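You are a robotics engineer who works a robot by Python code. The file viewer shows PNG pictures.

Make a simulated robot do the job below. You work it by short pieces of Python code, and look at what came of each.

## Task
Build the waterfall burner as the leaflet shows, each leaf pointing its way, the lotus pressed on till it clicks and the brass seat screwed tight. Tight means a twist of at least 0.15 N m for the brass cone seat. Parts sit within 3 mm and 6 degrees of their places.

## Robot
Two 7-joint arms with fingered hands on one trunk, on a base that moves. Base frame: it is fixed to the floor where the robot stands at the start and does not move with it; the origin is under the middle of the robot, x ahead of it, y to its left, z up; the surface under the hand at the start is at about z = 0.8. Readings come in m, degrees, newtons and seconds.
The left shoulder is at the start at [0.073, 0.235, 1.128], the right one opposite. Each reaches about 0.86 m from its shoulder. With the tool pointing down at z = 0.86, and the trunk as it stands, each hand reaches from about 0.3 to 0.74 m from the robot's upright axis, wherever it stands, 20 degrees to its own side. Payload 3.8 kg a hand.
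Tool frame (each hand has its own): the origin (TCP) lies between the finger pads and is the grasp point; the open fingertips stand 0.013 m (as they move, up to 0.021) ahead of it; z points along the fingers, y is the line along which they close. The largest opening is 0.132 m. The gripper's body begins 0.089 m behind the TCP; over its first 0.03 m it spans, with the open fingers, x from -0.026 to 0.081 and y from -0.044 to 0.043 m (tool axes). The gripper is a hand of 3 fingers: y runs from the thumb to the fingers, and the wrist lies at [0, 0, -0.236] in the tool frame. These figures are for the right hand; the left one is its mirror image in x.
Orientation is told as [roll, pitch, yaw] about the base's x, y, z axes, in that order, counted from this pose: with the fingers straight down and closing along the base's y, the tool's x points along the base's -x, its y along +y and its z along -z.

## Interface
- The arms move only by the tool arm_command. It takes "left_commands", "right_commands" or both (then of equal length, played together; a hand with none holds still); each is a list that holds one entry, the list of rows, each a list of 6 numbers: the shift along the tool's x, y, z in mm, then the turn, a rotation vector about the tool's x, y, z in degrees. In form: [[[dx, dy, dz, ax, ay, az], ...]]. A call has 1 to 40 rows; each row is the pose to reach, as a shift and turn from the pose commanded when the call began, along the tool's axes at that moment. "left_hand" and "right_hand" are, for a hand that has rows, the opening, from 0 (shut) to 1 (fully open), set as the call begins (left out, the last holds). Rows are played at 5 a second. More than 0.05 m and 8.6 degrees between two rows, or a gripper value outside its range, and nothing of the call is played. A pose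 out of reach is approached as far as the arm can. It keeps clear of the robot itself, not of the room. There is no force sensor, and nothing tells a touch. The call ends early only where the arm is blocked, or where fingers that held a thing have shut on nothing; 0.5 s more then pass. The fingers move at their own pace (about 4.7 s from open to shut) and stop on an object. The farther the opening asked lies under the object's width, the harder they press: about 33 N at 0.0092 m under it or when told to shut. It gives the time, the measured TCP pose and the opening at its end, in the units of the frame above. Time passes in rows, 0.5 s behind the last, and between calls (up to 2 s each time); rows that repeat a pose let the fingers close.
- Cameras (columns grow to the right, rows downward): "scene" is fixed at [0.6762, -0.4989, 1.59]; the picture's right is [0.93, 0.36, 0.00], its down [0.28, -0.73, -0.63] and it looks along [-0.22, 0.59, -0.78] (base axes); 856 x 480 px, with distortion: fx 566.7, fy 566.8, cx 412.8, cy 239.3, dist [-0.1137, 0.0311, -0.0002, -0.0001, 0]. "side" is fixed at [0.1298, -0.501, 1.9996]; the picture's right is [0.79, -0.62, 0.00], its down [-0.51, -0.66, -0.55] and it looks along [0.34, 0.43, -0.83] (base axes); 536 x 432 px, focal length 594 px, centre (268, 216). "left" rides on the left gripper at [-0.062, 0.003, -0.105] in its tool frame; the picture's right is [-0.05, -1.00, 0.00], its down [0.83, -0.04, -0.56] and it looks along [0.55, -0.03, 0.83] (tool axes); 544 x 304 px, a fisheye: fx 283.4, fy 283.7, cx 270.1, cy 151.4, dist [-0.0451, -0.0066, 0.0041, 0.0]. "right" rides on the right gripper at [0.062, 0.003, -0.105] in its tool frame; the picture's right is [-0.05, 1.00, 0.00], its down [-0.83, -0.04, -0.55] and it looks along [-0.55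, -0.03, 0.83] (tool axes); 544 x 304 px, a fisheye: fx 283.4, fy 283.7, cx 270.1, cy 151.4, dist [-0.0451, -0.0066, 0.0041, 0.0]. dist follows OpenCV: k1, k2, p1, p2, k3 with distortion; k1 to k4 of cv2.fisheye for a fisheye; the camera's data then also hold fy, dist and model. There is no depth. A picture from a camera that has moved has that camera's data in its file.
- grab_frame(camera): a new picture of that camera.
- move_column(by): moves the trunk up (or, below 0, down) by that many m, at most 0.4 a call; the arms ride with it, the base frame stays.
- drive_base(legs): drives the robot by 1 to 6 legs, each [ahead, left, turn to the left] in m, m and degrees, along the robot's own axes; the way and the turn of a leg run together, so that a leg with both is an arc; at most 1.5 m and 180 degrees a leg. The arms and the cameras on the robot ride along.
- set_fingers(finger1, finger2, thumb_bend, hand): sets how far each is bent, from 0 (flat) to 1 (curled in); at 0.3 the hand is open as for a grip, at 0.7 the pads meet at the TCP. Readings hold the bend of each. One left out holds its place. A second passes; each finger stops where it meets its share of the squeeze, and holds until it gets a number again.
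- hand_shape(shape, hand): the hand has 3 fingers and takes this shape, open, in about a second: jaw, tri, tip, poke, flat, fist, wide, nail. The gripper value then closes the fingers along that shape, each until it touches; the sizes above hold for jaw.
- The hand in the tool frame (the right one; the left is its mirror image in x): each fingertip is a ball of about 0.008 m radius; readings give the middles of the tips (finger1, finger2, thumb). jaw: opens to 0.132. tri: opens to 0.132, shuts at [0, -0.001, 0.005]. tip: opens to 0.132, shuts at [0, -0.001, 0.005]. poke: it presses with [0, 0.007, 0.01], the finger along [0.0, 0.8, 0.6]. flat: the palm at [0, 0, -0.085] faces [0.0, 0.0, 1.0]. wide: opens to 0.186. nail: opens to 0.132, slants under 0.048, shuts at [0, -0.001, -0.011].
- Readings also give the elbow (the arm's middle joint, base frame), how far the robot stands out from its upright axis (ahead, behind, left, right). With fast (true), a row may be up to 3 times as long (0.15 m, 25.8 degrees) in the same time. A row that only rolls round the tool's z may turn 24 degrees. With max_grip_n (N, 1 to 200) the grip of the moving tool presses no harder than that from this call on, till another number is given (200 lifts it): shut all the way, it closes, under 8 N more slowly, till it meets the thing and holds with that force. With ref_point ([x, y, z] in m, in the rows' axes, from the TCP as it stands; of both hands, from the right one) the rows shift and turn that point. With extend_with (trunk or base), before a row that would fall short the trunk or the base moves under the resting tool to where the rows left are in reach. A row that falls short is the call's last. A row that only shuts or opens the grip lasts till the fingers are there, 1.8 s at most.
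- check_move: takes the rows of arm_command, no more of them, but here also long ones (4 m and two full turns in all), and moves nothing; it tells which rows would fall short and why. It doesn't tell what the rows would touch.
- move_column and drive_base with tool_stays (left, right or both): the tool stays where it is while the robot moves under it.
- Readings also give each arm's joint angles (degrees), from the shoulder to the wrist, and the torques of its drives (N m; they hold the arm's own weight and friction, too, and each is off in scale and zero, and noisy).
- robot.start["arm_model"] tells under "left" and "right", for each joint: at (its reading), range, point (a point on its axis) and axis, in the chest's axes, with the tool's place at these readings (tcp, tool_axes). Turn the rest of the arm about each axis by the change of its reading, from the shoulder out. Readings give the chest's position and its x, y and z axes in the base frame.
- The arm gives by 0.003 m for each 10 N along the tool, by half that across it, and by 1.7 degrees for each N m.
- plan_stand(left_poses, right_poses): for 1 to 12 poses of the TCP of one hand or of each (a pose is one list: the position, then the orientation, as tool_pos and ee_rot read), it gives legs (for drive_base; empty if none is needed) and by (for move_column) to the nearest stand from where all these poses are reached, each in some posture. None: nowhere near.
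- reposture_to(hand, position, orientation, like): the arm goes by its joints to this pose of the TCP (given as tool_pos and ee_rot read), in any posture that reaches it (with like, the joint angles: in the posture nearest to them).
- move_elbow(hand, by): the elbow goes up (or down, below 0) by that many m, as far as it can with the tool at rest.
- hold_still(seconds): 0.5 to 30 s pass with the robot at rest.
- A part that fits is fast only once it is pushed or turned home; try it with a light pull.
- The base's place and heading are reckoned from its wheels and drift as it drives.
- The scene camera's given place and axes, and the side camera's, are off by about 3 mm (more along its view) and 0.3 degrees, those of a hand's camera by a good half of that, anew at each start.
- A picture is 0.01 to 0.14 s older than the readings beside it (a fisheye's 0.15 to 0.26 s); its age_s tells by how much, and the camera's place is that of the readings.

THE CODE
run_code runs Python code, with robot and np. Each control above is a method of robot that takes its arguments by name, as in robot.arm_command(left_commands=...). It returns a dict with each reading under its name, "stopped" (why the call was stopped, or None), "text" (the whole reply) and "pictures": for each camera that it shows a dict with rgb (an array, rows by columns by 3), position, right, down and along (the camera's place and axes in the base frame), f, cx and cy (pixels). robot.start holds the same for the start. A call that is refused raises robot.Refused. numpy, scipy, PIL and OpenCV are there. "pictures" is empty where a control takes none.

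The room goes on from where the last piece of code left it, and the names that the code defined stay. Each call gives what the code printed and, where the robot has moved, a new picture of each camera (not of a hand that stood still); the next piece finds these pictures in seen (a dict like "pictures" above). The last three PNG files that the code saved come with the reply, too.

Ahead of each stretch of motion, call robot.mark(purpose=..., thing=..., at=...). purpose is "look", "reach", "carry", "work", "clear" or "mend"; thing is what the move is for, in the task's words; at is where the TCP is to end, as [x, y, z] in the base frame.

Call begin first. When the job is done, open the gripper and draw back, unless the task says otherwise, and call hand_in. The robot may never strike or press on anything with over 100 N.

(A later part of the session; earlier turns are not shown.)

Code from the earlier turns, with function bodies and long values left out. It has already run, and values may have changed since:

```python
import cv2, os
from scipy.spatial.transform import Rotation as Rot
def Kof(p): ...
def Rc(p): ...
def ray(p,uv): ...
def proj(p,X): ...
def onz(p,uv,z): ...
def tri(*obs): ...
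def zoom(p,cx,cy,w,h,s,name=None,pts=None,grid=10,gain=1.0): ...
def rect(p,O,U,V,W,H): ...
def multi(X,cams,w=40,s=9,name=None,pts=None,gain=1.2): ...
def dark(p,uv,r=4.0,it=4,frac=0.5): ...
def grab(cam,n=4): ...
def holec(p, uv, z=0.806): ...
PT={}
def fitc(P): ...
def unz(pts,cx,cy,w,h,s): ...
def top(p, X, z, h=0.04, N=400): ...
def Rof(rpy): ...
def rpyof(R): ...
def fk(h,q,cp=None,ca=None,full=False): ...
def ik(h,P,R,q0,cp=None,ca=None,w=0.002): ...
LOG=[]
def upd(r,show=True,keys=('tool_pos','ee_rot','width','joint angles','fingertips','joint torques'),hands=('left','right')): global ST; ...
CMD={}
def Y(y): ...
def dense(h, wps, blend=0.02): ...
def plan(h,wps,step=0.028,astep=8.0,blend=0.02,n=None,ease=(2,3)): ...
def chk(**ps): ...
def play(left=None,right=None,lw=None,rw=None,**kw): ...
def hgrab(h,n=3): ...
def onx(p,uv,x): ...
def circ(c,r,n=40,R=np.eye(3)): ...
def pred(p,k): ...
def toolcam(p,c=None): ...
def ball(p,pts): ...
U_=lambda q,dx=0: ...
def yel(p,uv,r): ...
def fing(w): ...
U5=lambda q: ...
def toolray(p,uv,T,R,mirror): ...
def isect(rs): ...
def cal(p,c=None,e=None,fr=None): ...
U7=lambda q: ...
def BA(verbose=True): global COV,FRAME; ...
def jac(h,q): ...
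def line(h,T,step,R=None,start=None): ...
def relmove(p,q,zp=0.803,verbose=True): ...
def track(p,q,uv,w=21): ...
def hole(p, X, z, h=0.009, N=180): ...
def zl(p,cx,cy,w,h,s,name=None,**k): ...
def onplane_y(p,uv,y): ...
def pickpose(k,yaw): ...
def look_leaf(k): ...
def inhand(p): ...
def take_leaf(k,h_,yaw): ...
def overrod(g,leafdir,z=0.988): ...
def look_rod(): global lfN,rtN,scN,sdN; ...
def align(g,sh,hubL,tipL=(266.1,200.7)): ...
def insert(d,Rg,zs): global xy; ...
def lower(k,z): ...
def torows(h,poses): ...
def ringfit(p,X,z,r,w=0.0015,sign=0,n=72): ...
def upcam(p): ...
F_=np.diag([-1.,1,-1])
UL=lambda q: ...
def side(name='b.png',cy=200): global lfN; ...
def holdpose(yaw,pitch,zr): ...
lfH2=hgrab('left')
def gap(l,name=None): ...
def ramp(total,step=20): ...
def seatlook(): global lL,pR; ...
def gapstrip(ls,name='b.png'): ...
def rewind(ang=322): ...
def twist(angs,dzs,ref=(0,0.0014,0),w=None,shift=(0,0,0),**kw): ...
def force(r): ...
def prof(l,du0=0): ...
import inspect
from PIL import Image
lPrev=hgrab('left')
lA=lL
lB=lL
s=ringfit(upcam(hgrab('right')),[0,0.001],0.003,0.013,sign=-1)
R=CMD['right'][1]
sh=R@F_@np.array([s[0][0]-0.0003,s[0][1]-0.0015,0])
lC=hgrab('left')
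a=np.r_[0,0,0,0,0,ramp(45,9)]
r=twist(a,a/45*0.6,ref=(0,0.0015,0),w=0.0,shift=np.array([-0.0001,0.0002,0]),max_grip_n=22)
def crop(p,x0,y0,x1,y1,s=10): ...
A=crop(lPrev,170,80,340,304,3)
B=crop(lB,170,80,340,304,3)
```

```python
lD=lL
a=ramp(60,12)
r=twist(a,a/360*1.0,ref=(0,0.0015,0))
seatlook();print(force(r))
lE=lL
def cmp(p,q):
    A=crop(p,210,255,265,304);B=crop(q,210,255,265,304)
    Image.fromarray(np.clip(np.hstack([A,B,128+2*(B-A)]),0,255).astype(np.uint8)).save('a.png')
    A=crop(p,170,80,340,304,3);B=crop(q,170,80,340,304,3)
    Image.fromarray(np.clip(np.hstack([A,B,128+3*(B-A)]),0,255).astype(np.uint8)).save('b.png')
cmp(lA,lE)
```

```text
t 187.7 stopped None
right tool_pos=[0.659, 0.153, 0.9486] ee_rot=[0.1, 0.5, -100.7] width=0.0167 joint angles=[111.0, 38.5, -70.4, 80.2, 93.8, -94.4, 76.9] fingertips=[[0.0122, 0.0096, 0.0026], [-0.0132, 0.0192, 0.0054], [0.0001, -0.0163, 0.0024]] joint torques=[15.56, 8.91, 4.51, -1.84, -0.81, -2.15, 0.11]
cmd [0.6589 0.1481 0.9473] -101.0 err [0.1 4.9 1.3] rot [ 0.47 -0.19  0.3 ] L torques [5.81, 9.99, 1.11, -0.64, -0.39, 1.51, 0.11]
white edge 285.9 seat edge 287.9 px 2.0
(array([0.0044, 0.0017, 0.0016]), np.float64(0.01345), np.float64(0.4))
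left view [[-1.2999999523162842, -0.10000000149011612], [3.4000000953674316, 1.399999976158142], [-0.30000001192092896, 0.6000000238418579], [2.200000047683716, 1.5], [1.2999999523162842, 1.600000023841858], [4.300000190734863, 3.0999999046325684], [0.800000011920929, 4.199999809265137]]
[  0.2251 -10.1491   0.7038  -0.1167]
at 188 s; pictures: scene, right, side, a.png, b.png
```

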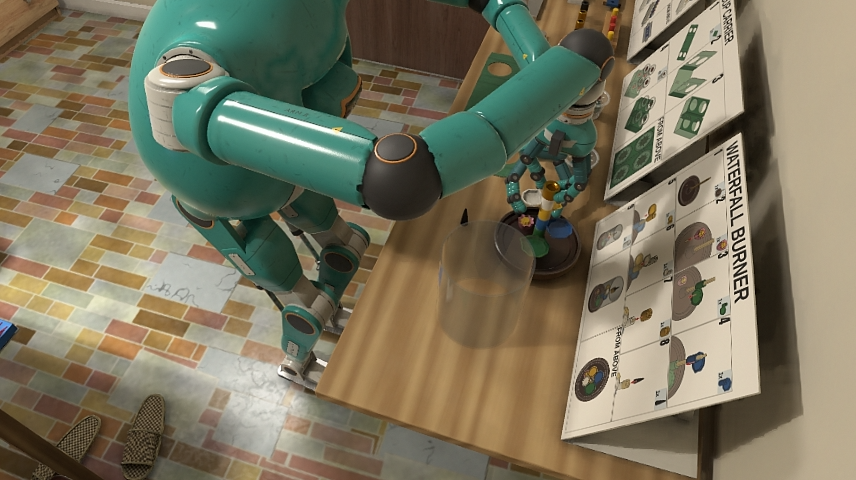

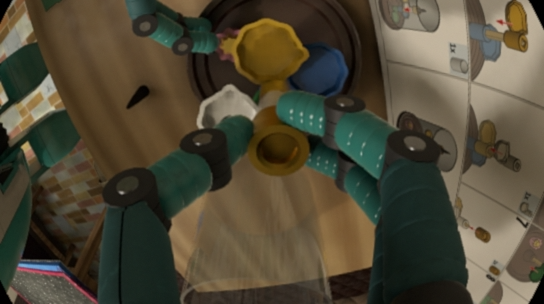

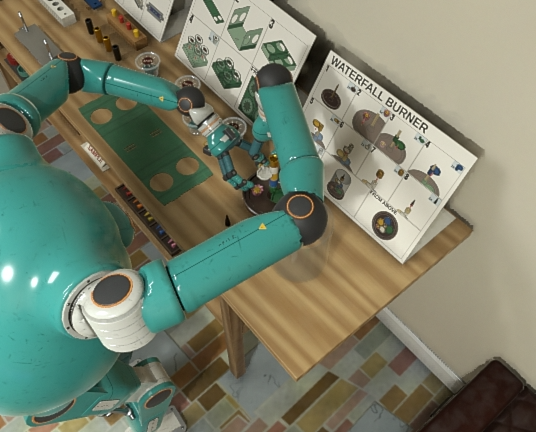

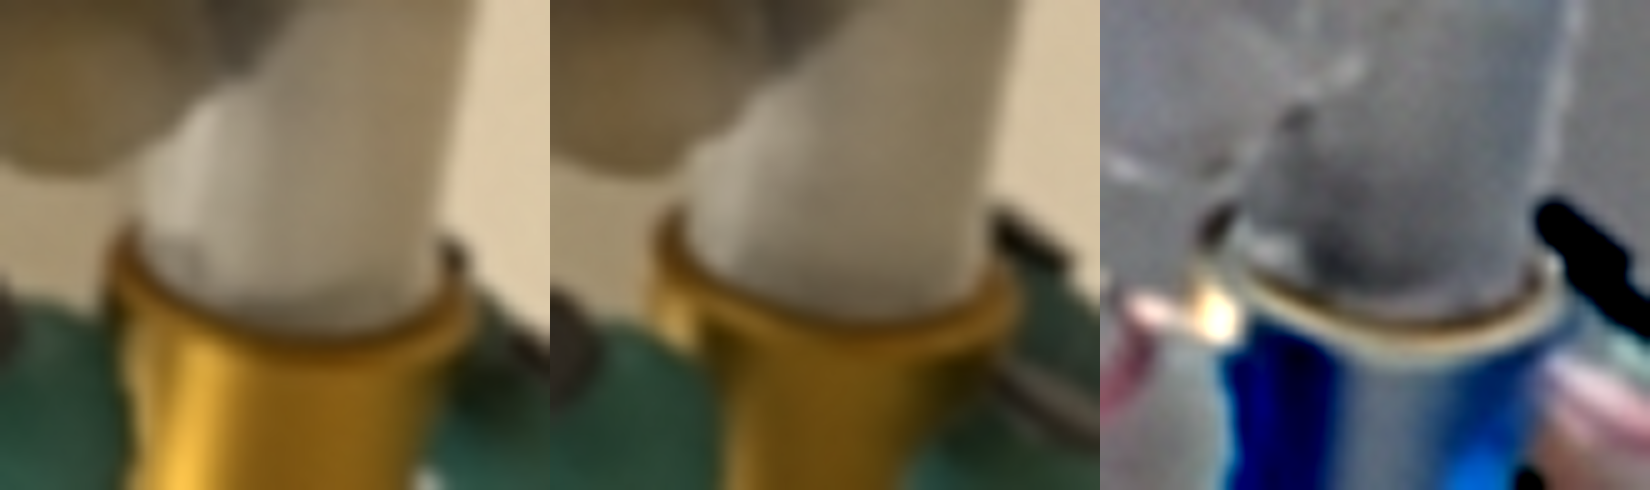

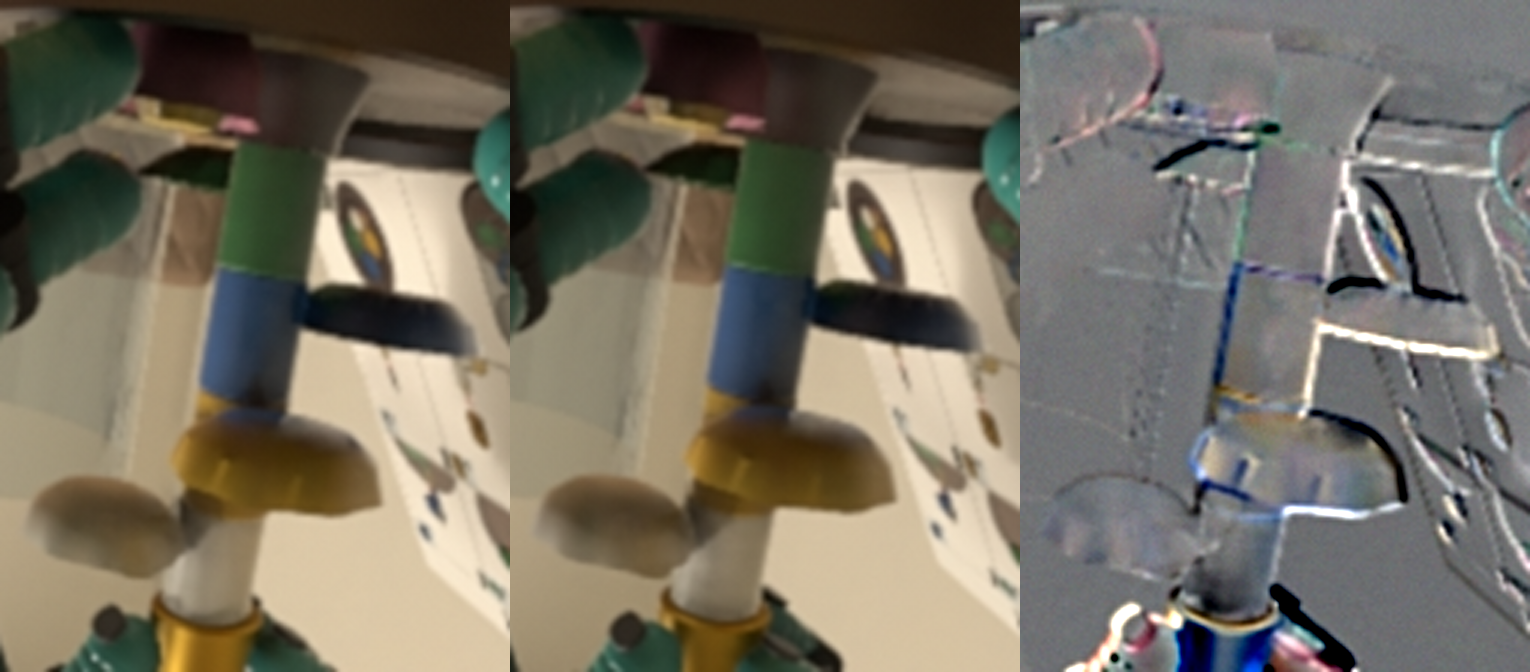

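```python
for i in range(6):
    g=robot.grab_frame(camera='right')
    print({k:g.get(k) for k in('time','right_joint torques','right_ee_rot','right_width','right_bend')})
print(g.keys())
t7=[(l['time'],l['right_width'],l['right_joint angles'][-1],l['right_joint torques'][-1]) for l in LOG if 'right_joint torques' in l]
print(np.array(t7))
```

```text
{'time': None, 'right_joint torques': None, 'right_ee_rot': None, 'right_width': None, 'right_bend': None}
{'time': None, 'right_joint torques': None, 'right_ee_rot': None, 'right_width': None, 'right_bend': None}
{'time': None, 'right_joint torques': None, 'right_ee_rot': None, 'right_width': None, 'right_bend': None}
{'time': None, 'right_joint torques': None, 'right_ee_rot': None, 'right_width': None, 'right_bend': None}
{'time': None, 'right_joint torques': None, 'right_ee_rot': None, 'right_width': None, 'right_bend': None}
{'time': None, 'right_joint torques': None, 'right_ee_rot': None, 'right_width': None, 'right_bend': None}
dict_keys(['stopped', 'text', 'taken', 'pictures'])
[[   2.3       0.1316  -21.6      -0.01  ]
 [   6.3       0.036   -60.5      -0.03  ]
 [   8.3       0.036   -60.5      -0.03  ]
 [  11.2       0.036   -60.5      -0.04  ]
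 [  13.        0.036   -60.5      -0.04  ]
 [  14.7       0.036   -60.5      -0.04  ]
 [  18.4       0.036   -60.5      -0.1   ]
 [  18.9       0.036   -60.5      -0.07  ]
 [  21.8       0.036   -60.5      -0.02  ]
 [  23.1       0.036   -60.5      -0.01  ]
 [  24.1       0.036   -60.5      -0.04  ]
 [  25.3       0.036   -60.5      -0.05  ]
 [  26.1       0.036   -60.5      -0.03  ]
 [  26.8       0.036   -60.5       0.01  ]
 [  28.5       0.036   -60.5       0.07  ]
 [  34.8       0.036   -60.5       0.05  ]
 [  36.7       0.029   -56.8       0.07  ]
 [  38.1       0.0093  -56.8      -0.01  ]
 [  42.7       0.0092   64.9      -0.03  ]
 [  45.2       0.0092   67.6       0.06  ]
 [  48.1       0.01     68.4       0.06  ]
 [  48.9       0.01     68.5       0.05  ]
 [  50.1       0.0314   68.4      -0.05  ]
 [  55.8       0.0315  -54.9       0.09  ]
 [  57.5       0.0315  -55.5      -0.08  ]
 [  59.4       0.0141  -55.5       0.01  ]
 [  63.6       0.013   -22.7      -0.02  ]
 [  66.2       0.013   -21.1      -0.07  ]
 [  68.8       0.0132  -20.7       0.04  ]
 [  70.3       0.033   -21.       -0.08  ]
 [  75.        0.0315  -48.2       0.04  ]
 [  76.8       0.0315  -47.1      -0.13  ]
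 [  78.7       0.0124  -47.1      -0.01  ]
 [  83.4       0.0117 -118.2      -0.03  ]
 [  86.1       0.0117 -117.2      -0.02  ]
 [  87.8       0.0118 -116.9       0.05  ]
 [  89.        0.0314 -116.9       0.08  ]
 [  93.6       0.0323  -22.3      -0.01  ]
 [  95.2       0.0323  -21.3       0.    ]
 [  97.1       0.0137  -21.3       0.    ]
 [ 103.3       0.0121  150.9      -0.05  ]
 [ 105.8       0.0122  151.2      -0.05  ]
 [ 106.8       0.0126  151.3       0.07  ]
 [ 108.        0.0314  151.4      -0.06  ]
 [ 114.        0.037    -0.2       0.04  ]
 [ 115.4       0.037    -0.6      -0.02  ]
 [ 117.3       0.0188   -0.6      -0.07  ]
 [ 122.        0.0181 -161.2       0.01  ]
 [ 123.8       0.0181 -160.6      -0.07  ]
 [ 126.2       0.0188 -160.6       0.02  ]
 [ 127.7       0.0189 -160.8      -0.05  ]
 [ 129.5       0.0191 -101.       -0.01  ]
 [ 131.6       0.0189   50.        0.04  ]
 [ 133.3       0.0184  161.1       0.03  ]
 [ 137.8       0.0342 -160.8       0.08  ]
 [ 143.2       0.0157  161.1       0.04  ]
 [ 147.9       0.0337 -160.7       0.04  ]
 [ 152.4       0.0164  161.2       0.1   ]
 [ 155.8       0.0334  -24.7      -0.03  ]
 [ 158.1       0.016    15.7       0.03  ]
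 [ 159.7       0.0156   75.9       0.08  ]
 [ 161.8       0.0159  155.8       0.06  ]
 [ 164.1       0.0339  -24.9       0.01  ]
 [ 166.9       0.0159   35.9       0.06  ]
 [ 168.6       0.0159   94.1       0.04  ]
 [ 170.5       0.0159  152.        0.1   ]
 [ 173.        0.034   -28.5       0.03  ]
 [ 175.7       0.0175   16.6      -0.07  ]
 [ 177.3       0.0174   76.7       0.01  ]
 [ 179.1       0.0174  156.4       0.07  ]
 [ 182.5       0.035   -28.7       0.06  ]
 [ 185.9       0.0174   16.4       0.06  ]
 [ 187.7       0.0167   76.9       0.11  ]]
at 188 s; pictures: none, as the robot has not moved
```

```python
a=np.r_[0,0,-ramp(26,10),-26,-26]
r=twist(a,a*0,ref=(0,0.0015,0),w=0.032/0.132,shift=(0,0,0.0003))
s=ringfit(upcam(hgrab('right')),[0,0.001],0.003,0.013,sign=-1);print(s)
R=CMD['right'][1];sh=R@F_@np.array([s[0][0]-0.0003,s[0][1]-0.0015,0]);print(sh,force(r))
lF=hgrab('left');cmp(lC,lF)
```

```text
t 190.4 stopped None
right tool_pos=[0.6603, 0.149, 0.9488] ee_rot=[0.1, 0.4, -75.1] width=0.032 joint angles=[110.5, 38.6, -70.4, 79.9, 93.6, -94.7, 50.8] fingertips=[[0.0121, 0.0253, 0.0052], [-0.0121, 0.0239, 0.0062], [-0.0001, -0.025, 0.0047]] joint torques=[16.97, 4.47, 5.6, 0.09, 0.21, 0.1, 0.04]
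cmd [0.659  0.1474 0.9476] -75.0 err [1.3 1.6 1.2] rot [ 0.41  0.01 -0.1 ] L torques [6.34, 9.36, 1.61, -1.06, -0.44, 1.19, 0.06]
(array([ 0.    , -0.0003,  0.003 ]), np.float64(0.01378), np.float64(0.58))
[-0.0018 -0.0002  0.    ] [ 0.1277  0.2133 -0.4777 -0.0427]
at 190 s; pictures: scene, right, side, a.png, b.png
```

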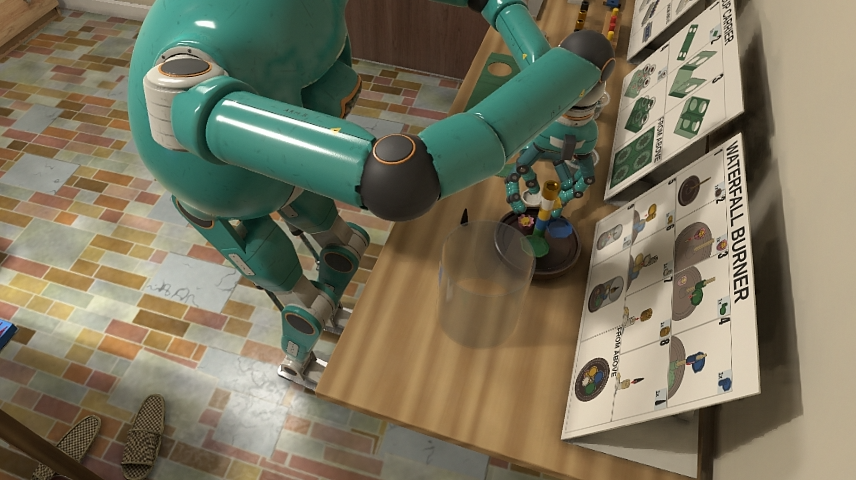

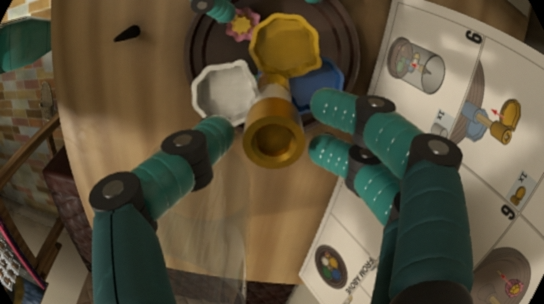

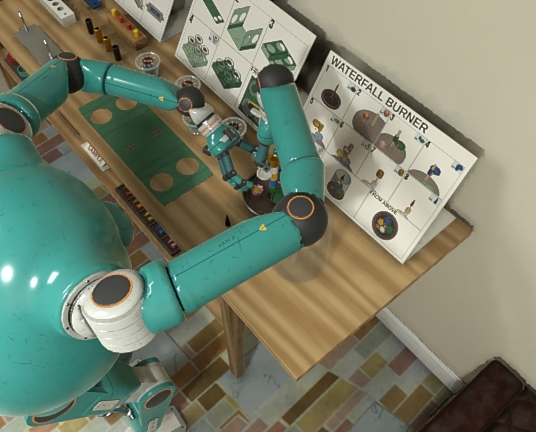

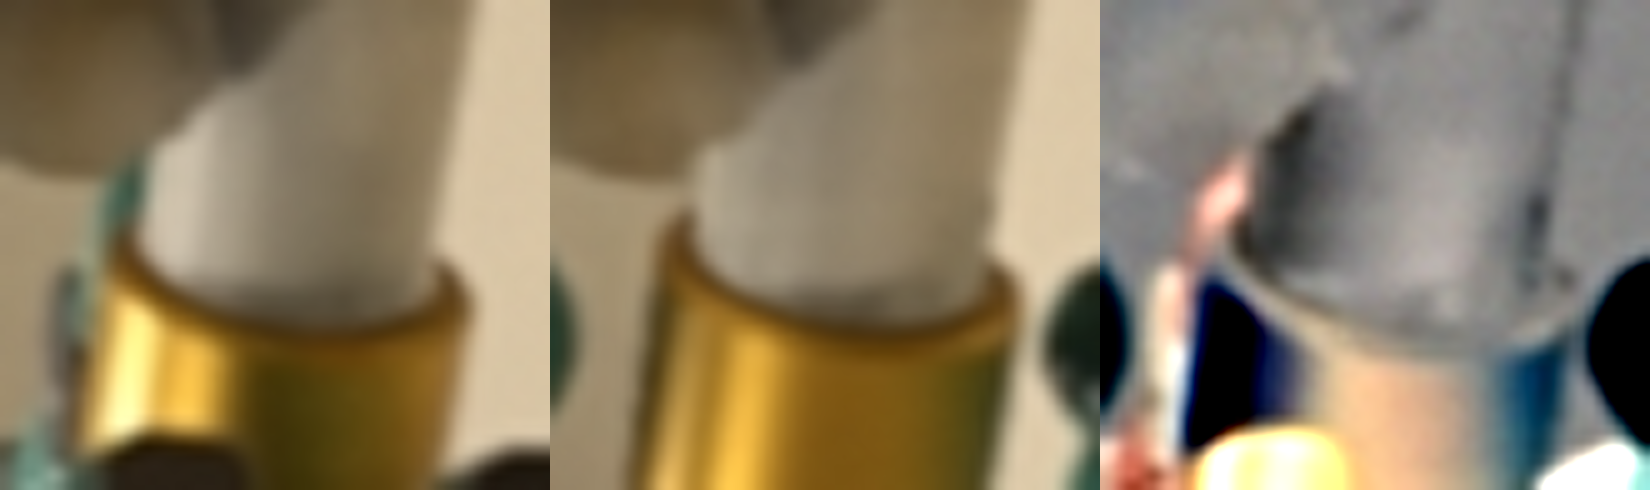

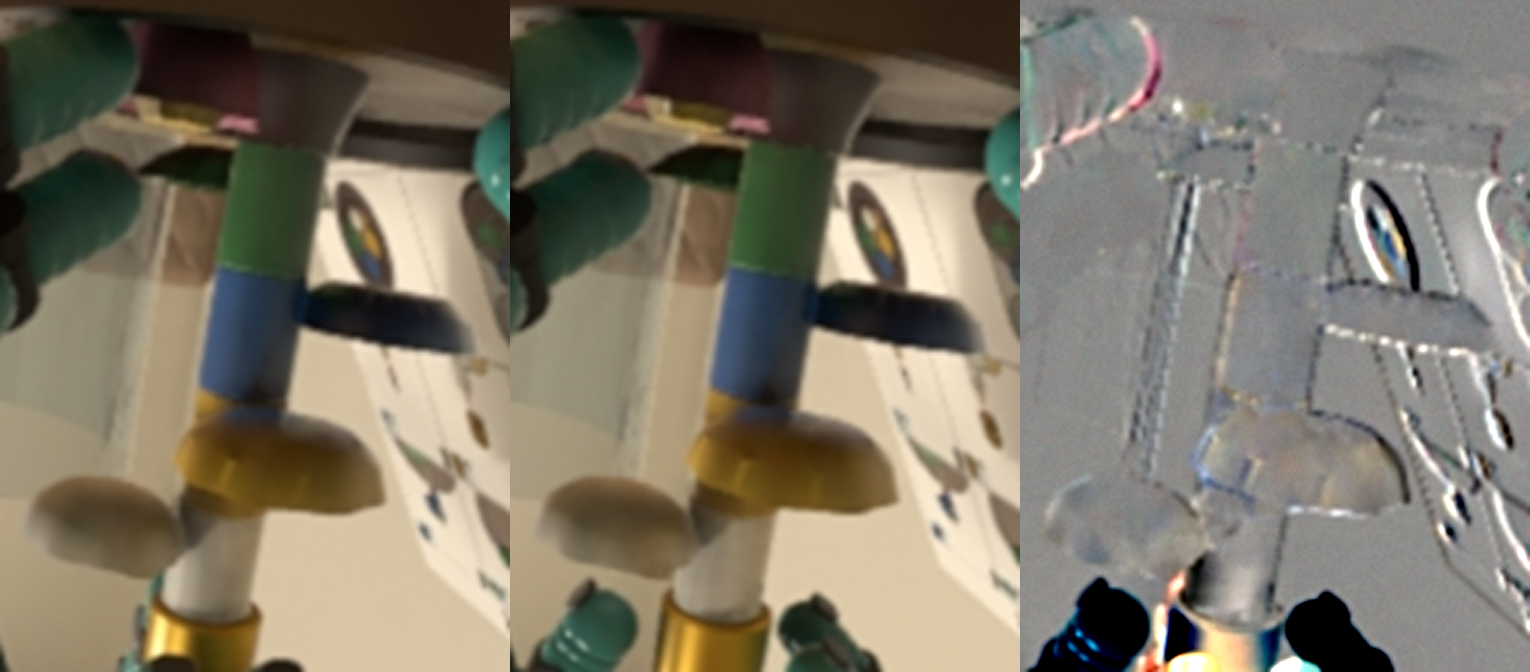

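```python
pu=upcam(hgrab('right'))
s2=ringfit(pu,[0.001,0.000],0.003,0.013,sign=0);print(s2)
q=proj(pu,np.array([[0.0003,0.0015,0.003]]))[0]
_=zoom(pu,q[0],q[1],130,100,8,'a.png',pts=np.vstack([proj(pu,np.array([[s2[0][0]+s2[1]*np.cos(t),s2[0][1]+s2[1]*np.sin(t),0.003] for t in np.arange(0,6.28,0.4)]))]),gain=1.5)
```

```text
(array([0.0014, 0.0002, 0.003 ]), np.float64(0.01339), np.float64(0.12))
at 190 s; pictures: a.png
```

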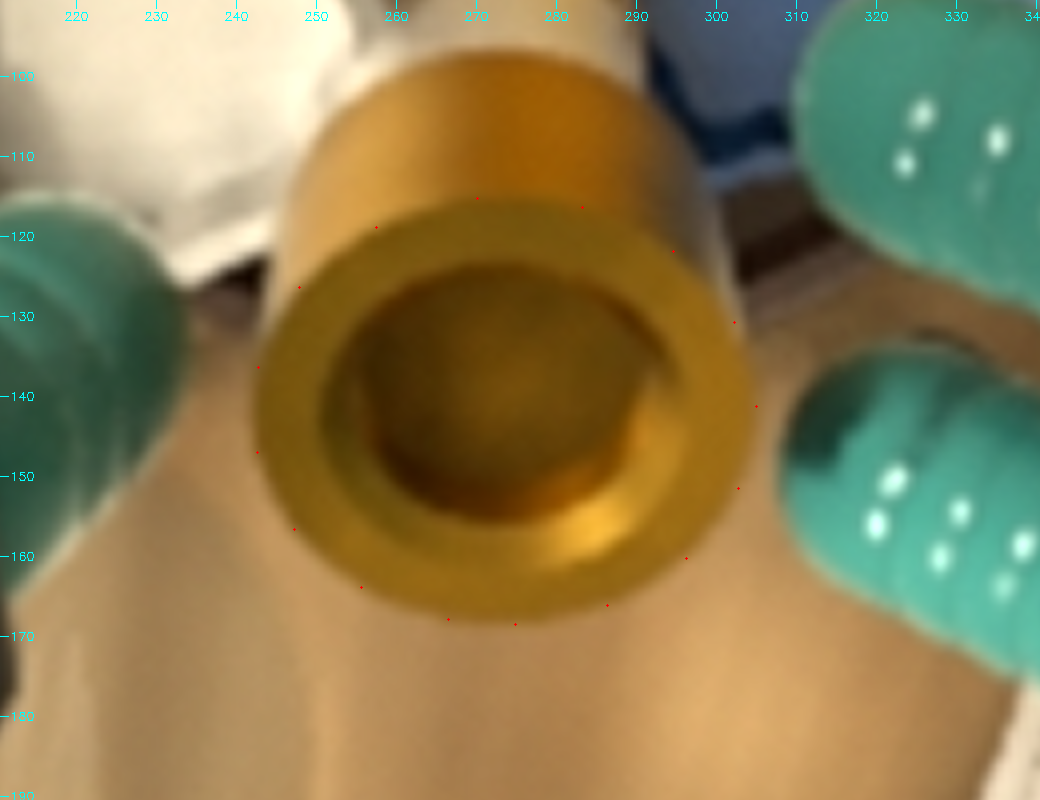

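```python
R=CMD['right'][1];sh=R@F_@np.array([0.0020,-0.0013,0])
a=np.r_[0,0,0,0,0,ramp(20,5)]
r=twist(a,a*0,ref=(0,0.0015,0),w=0.009/0.132,shift=sh,max_grip_n=36)
print(force(r),r['right_bend'])
lL=hgrab('left');pR=hgrab('right');print(ringfit(upcam(pR),[0,0.001],0.003,0.013,sign=0));cmp(lF,lL)
print(np.round(track(lfH2,lL,[(70,45),(385,110),(153,80),(235,115),(320,190),(290,240),(185,250)],15),1))
```

```text
t 192.9 stopped None
right tool_pos=[0.658, 0.1479, 0.9479] ee_rot=[-0.1, 0.2, -94.6] width=0.019 joint angles=[110.2, 38.9, -70.0, 80.6, 93.6, -94.9, 70.5] fingertips=[[0.012, 0.0182, 0.0048], [-0.0125, 0.0079, 0.0022], [0.0003, -0.0163, 0.0029]] joint torques=[19.7, 5.52, 6.91, -2.34, -0.83, 0.24, 0.15]
cmd [0.6582 0.1456 0.9476] -95.0 err [-0.2  2.3  0.3] rot [0.21 0.08 0.4 ] L torques [6.97, 9.1, 1.63, 0.43, 0.0, 0.95, 0.33]
[ 4.4402 -0.884   3.9522 -0.1567] [0.64, 0.71, 0.65]
(array([-0.0012,  0.0009,  0.003 ]), np.float64(0.01297), np.float64(0.61))
[[-1.1  2.3]
 [ 4.4  1.3]
 [-4.1  1.2]
 [ 4.   2.7]
 [-0.2  2.5]
 [ 7.9  6.1]
 [ 0.4 10.5]]
at 193 s; pictures: scene, right, side, a.png, b.png
```

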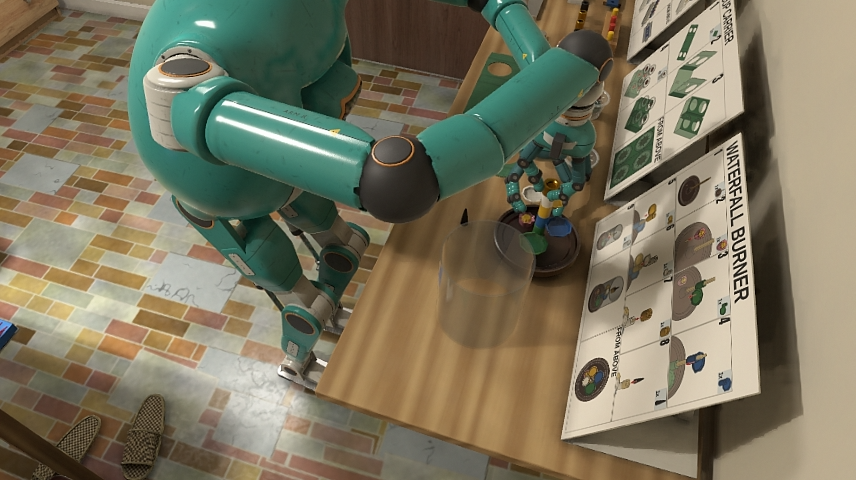

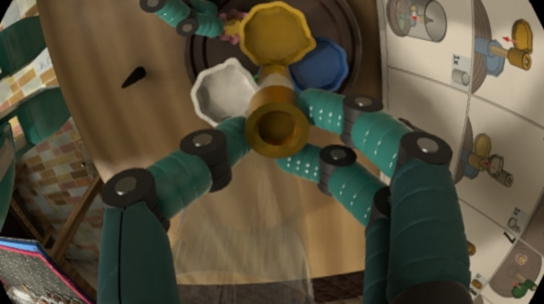

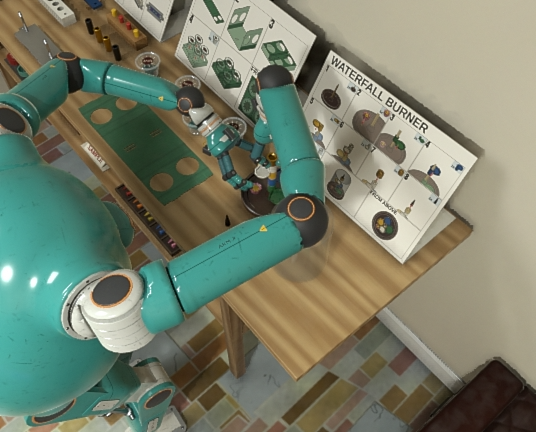

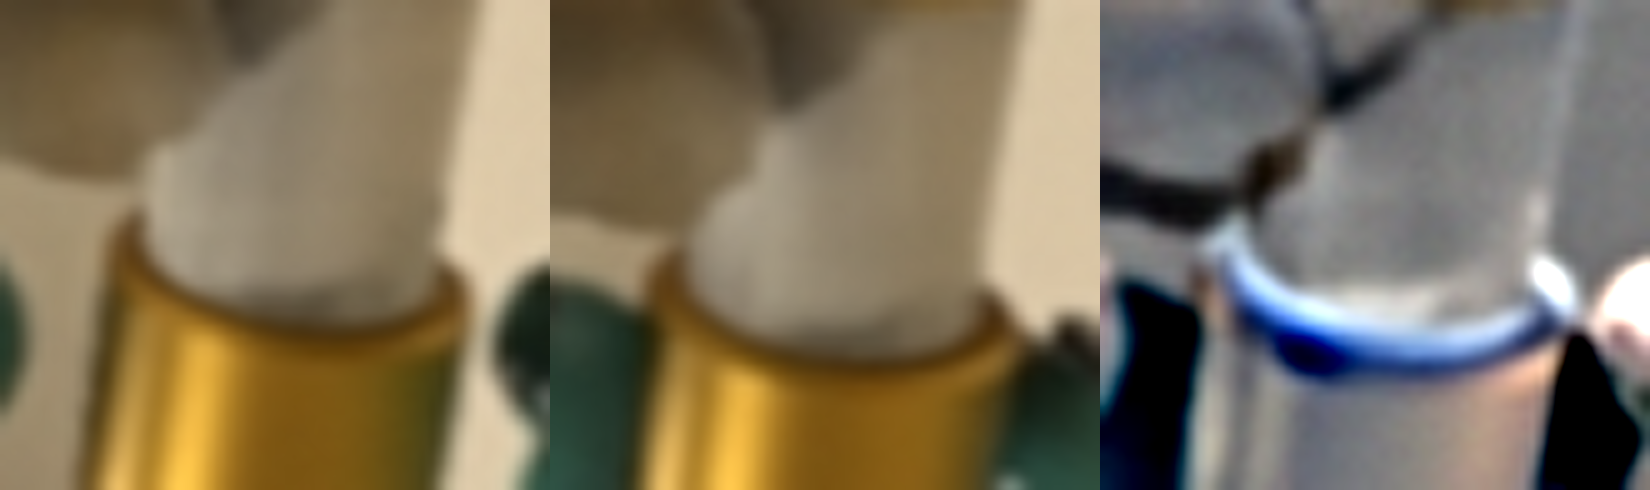

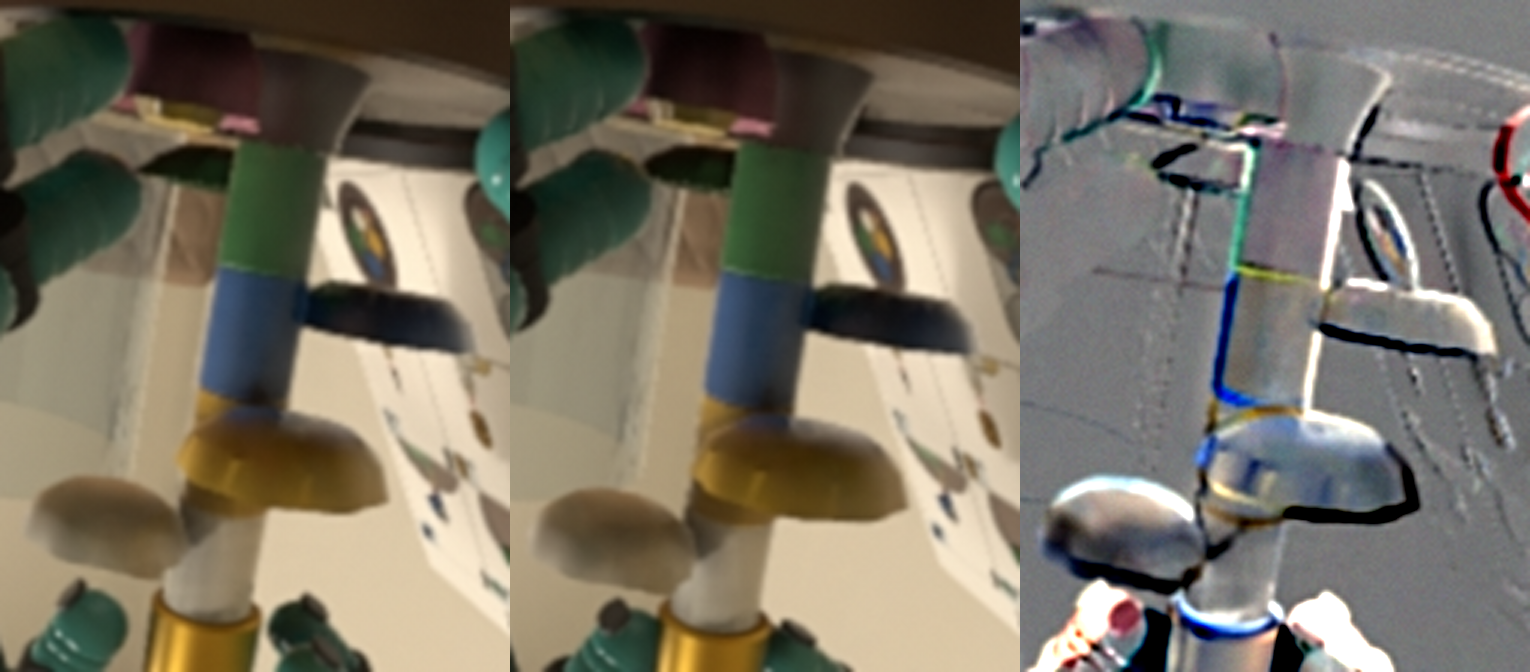

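```python
for i in range(3):
    r=robot.hold_still(seconds=0.5);upd(r,show=False)
    print(r['time'],r['right_joint torques'],r['right_ee_rot'],r['right_joint angles'][-1],force(r),r['left_joint torques'],r['left_tool_pos'])
lG=hgrab('left');print(np.round(track(lL,lG,[(70,45),(385,110),(153,80),(235,115),(320,190),(290,240),(185,250)],15),1))
scG=grab('scene');sdG=grab('side')
Image.fromarray(np.vstack([zoom(lF,272,110,330,200,4),zoom(lG,272,110,330,200,4)])).save('a.png')
```

```text
193.4 [18.78, 5.94, 6.89, -1.0, -0.83, 0.28, 0.26] [-0.1, 0.2, -94.6] 70.5 [ 4.2858 -0.6936  2.7444 -0.2535] [6.92, 7.83, 1.62, 0.55, 0.05, 1.12, 0.22] [0.6467, 0.2067, 0.8345]
193.9 [18.61, 5.55, 6.49, -1.52, -0.94, 0.37, 0.24] [-0.1, 0.2, -94.6] 70.5 [ 4.9152 -0.5114  1.8163 -0.2362] [7.21, 8.36, 1.8, 0.74, 0.0, 1.04, 0.2] [0.6467, 0.2067, 0.8346]
194.4 [19.01, 5.3, 7.1, -1.84, -0.88, 0.35, 0.25] [-0.1, 0.2, -94.6] 70.5 [ 4.6732 -0.4377  2.8987 -0.2489] [6.69, 8.58, 2.29, 0.97, -0.11, 0.83, 0.26] [0.6466, 0.2067, 0.8343]
[[-0.1  0.4]
 [ 0.4  0.3]
 [ 0.4  1. ]
 [-0.7  1. ]
 [ 0.1  1.2]
 [-0.8  1.1]
 [ 0.6  1.3]]
at 194 s; pictures: scene, side, a.png
```

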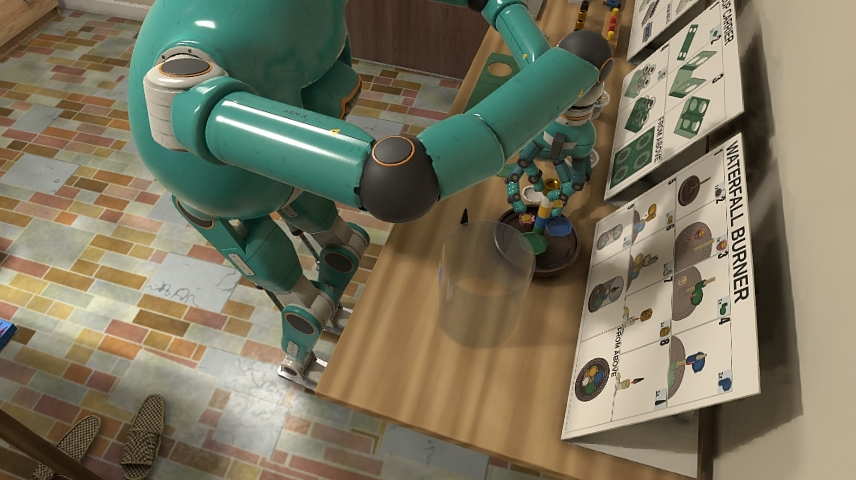

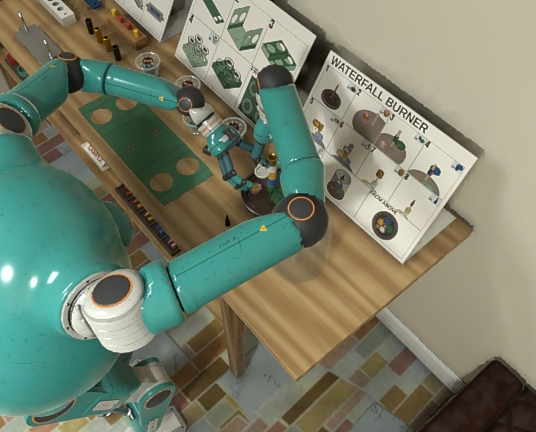

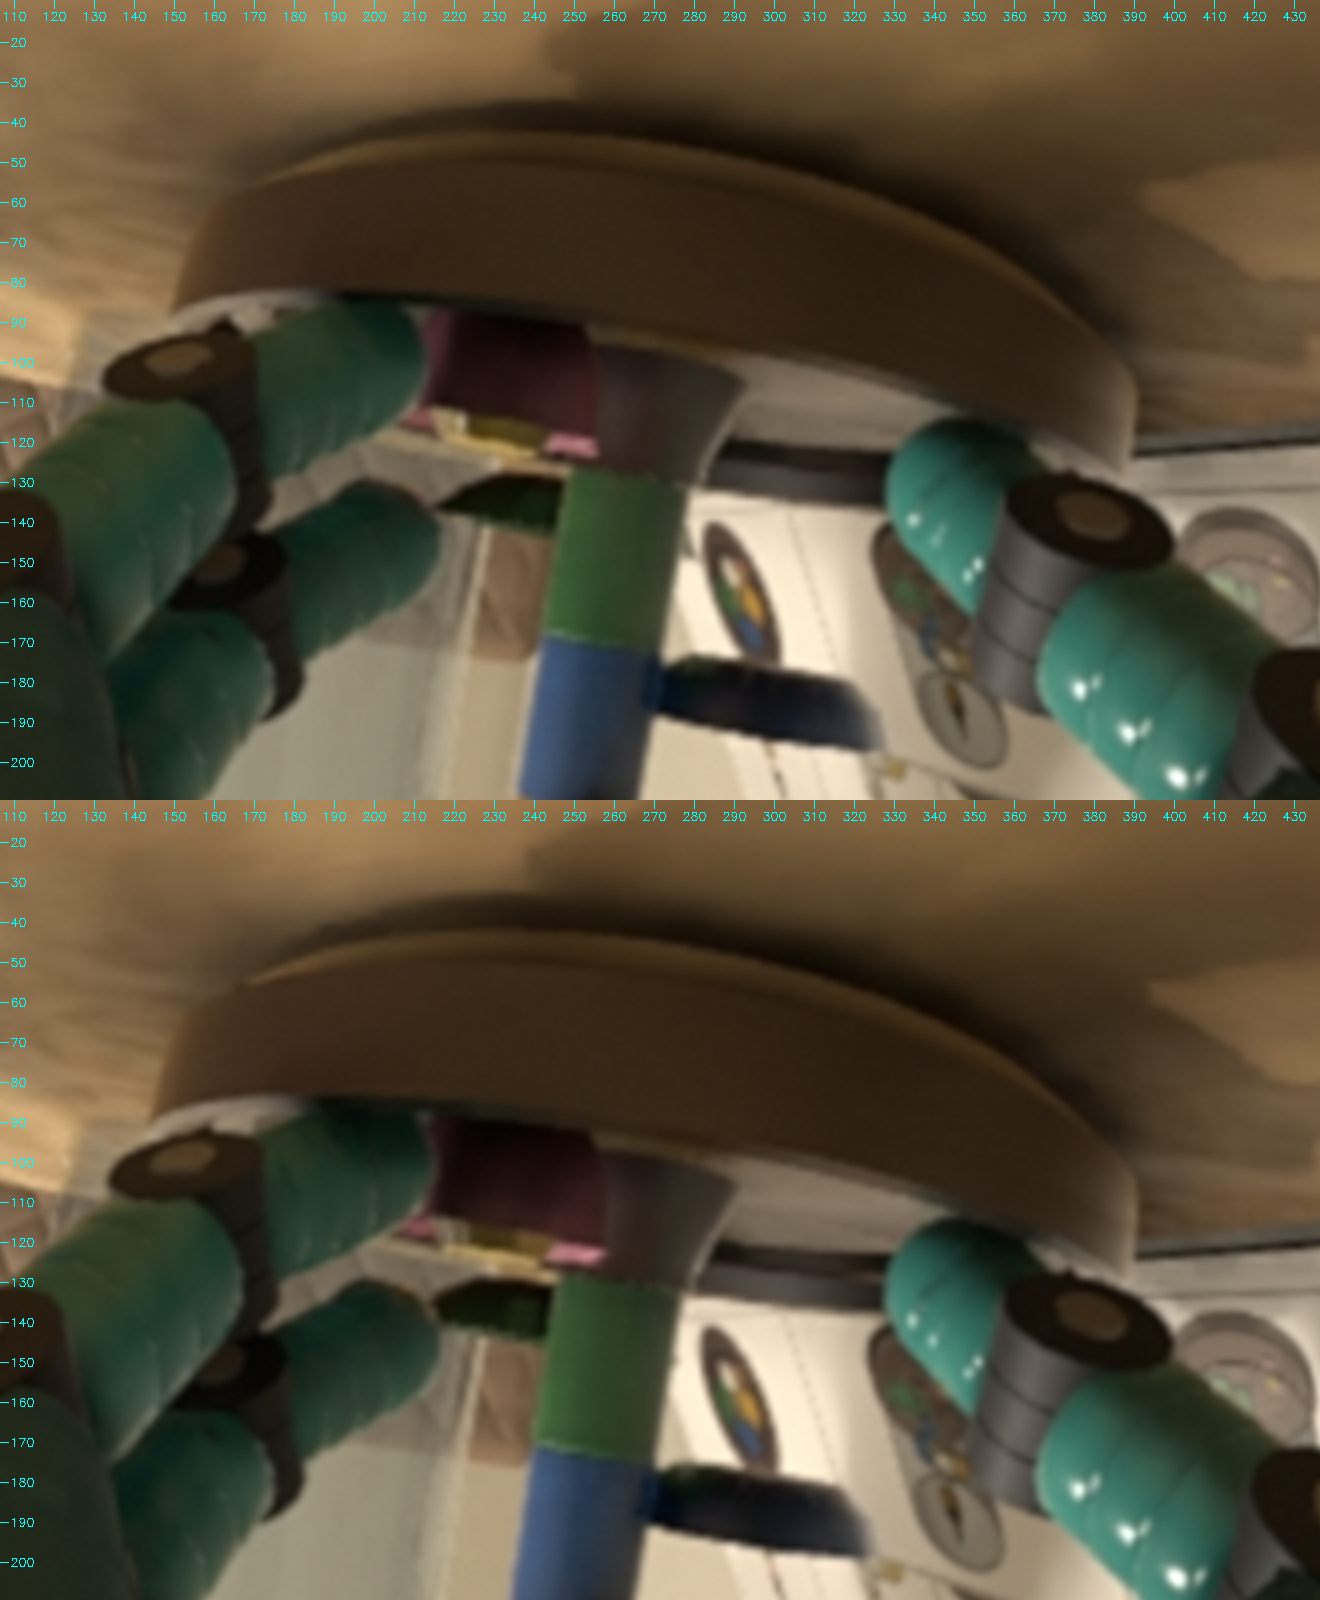

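```python
T,R=CMD['right'];c=T+R@F_@np.array([-0.003,0.001,0])
angs=np.r_[0,ramp(10,3)];fr=np.minimum(1,np.arange(1,len(angs)+1)/2)
pr=[]
for a_,f_ in zip(angs,fr):
    Rz=Rot.from_euler('z',-a_,degrees=True).as_matrix()
    pr.append((c+Rz@(T-c)+f_*np.array([0,-0.0015,0]),Rz@R))
TL,RL=CMD['left'];pl=[(TL+f_*np.array([0,0,-0.0025]),RL) for f_ in fr]
r=play(left=pl,right=pr)
print(force(r))
for i in range(2):
    r=robot.hold_still(seconds=0.5);upd(r,show=False)
    print(r['time'],r['right_joint torques'],r['right_ee_rot'],force(r))
lH=hgrab('left');print(np.round(track(lG,lH,[(70,45),(385,110),(153,80),(235,115),(320,190),(290,240),(185,250)],15),1))
Image.fromarray(np.vstack([zoom(lG,272,150,330,300,3),zoom(lH,272,150,330,300,3)])).save('a.png')
```

```text
t 195.9 stopped None
left tool_pos=[0.6469, 0.2062, 0.8343] ee_rot=[12.4, 54.6, 118.6] width=0.0498 joint angles=[67.1, 56.9, -54.9, 100.7, -80.7, 36.5, 60.4] fingertips=[[-0.0123, 0.033, 0.0057], [0.0117, 0.0335, 0.0049], [-0.0004, -0.0345, 0.0035]] joint torques=[5.53, 8.94, 0.34, -0.13, -0.22, 1.53, 0.34]
right tool_pos=[0.6571, 0.1477, 0.9476] ee_rot=[-0.1, 0.5, -104.3] width=0.018 joint angles=[110.9, 39.5, -71.0, 81.3, 94.4, -94.0, 80.6] fingertips=[[0.0123, 0.0179, 0.0042], [-0.0115, 0.0079, 0.0022], [0.0003, -0.0163, 0.0029]] joint torques=[17.16, 7.37, 6.34, -1.02, -0.89, -0.5, 0.32]
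left cmd [0.6445 0.2086 0.8285] err [ 2.4 -2.4  5.8] [nan nan nan] fk [ 1.6 -2.8  6.5] rot [-0.33 -0.96 -0.09] chest [0.146, 0.1783, 1.1195]
right cmd [0.6577 0.1444 0.9476] err [-0.6  3.3 -0. ] [nan nan nan] fk [-2.3  2.5  1.1] rot [ 0.51 -0.03  0.7 ] chest [0.146, 0.1783, 1.1195]
[ 3.1675 -3.8392  1.6189 -0.3153]
196.4 [17.8, 6.85, 5.58, -1.7, -0.85, -0.42, 0.3] [-0.1, 0.5, -104.3] [ 3.261  -3.4909  1.5727 -0.3011]
196.9 [18.26, 6.63, 5.69, -1.77, -0.83, -0.51, 0.34] [-0.1, 0.5, -104.4] [ 2.9836 -3.7324  2.3608 -0.3382]
[[-1.7  1.5]
 [ 1.1 -0.3]
 [ 0.7  0.3]
 [ 0.6  0.5]
 [ 0.1  0. ]
 [ 1.6  0.5]
 [ 0.3  0.2]]
at 197 s; pictures: scene, right, side, a.png
```

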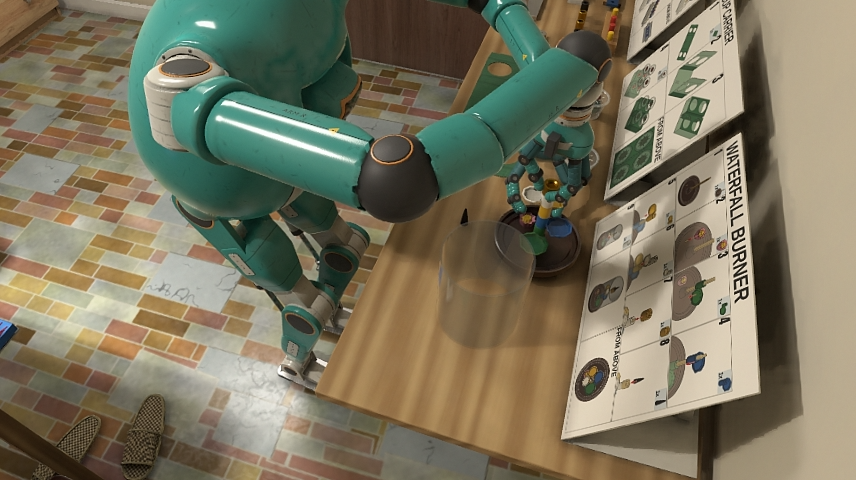

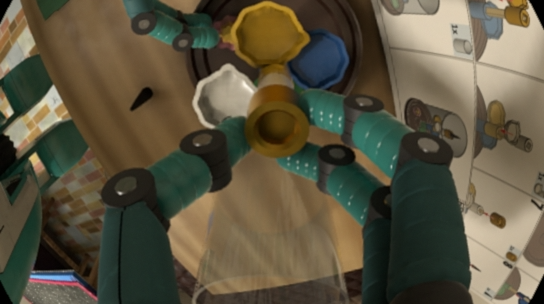

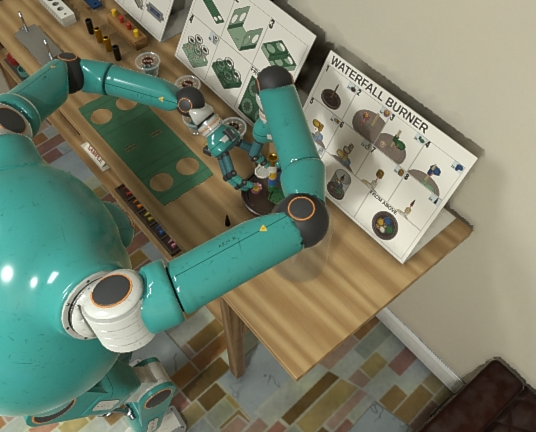

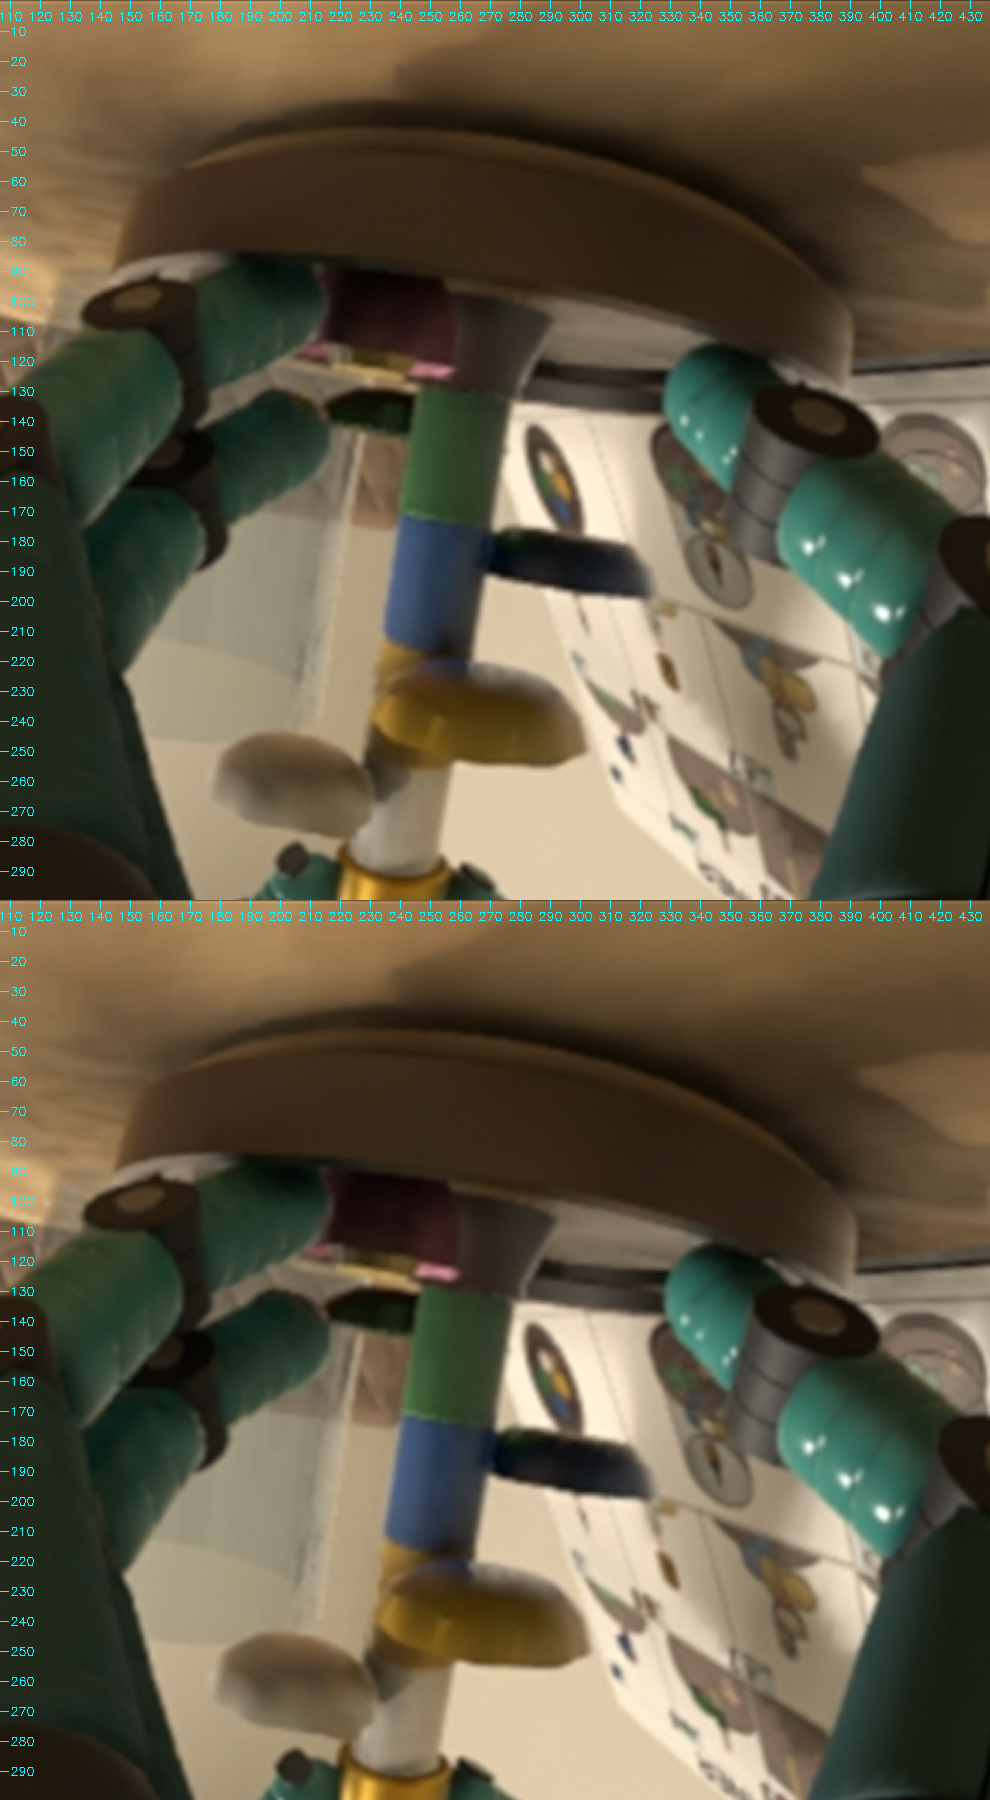

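```python
lZ=hgrab('left',8)
print(PT['conebase'],PT['conetip'],lZ['read'],lZ['position'])
_=zoom(lZ,66,77,70,84,12,'a.png',grid=5,gain=1.6)
```

```text
[0.5258 0.154  0.8005] [0.5257 0.1539 0.8393] [0.6072 0.3206 0.8452] [0.6042 0.3233 0.8391]
at 197 s; pictures: a.png
```

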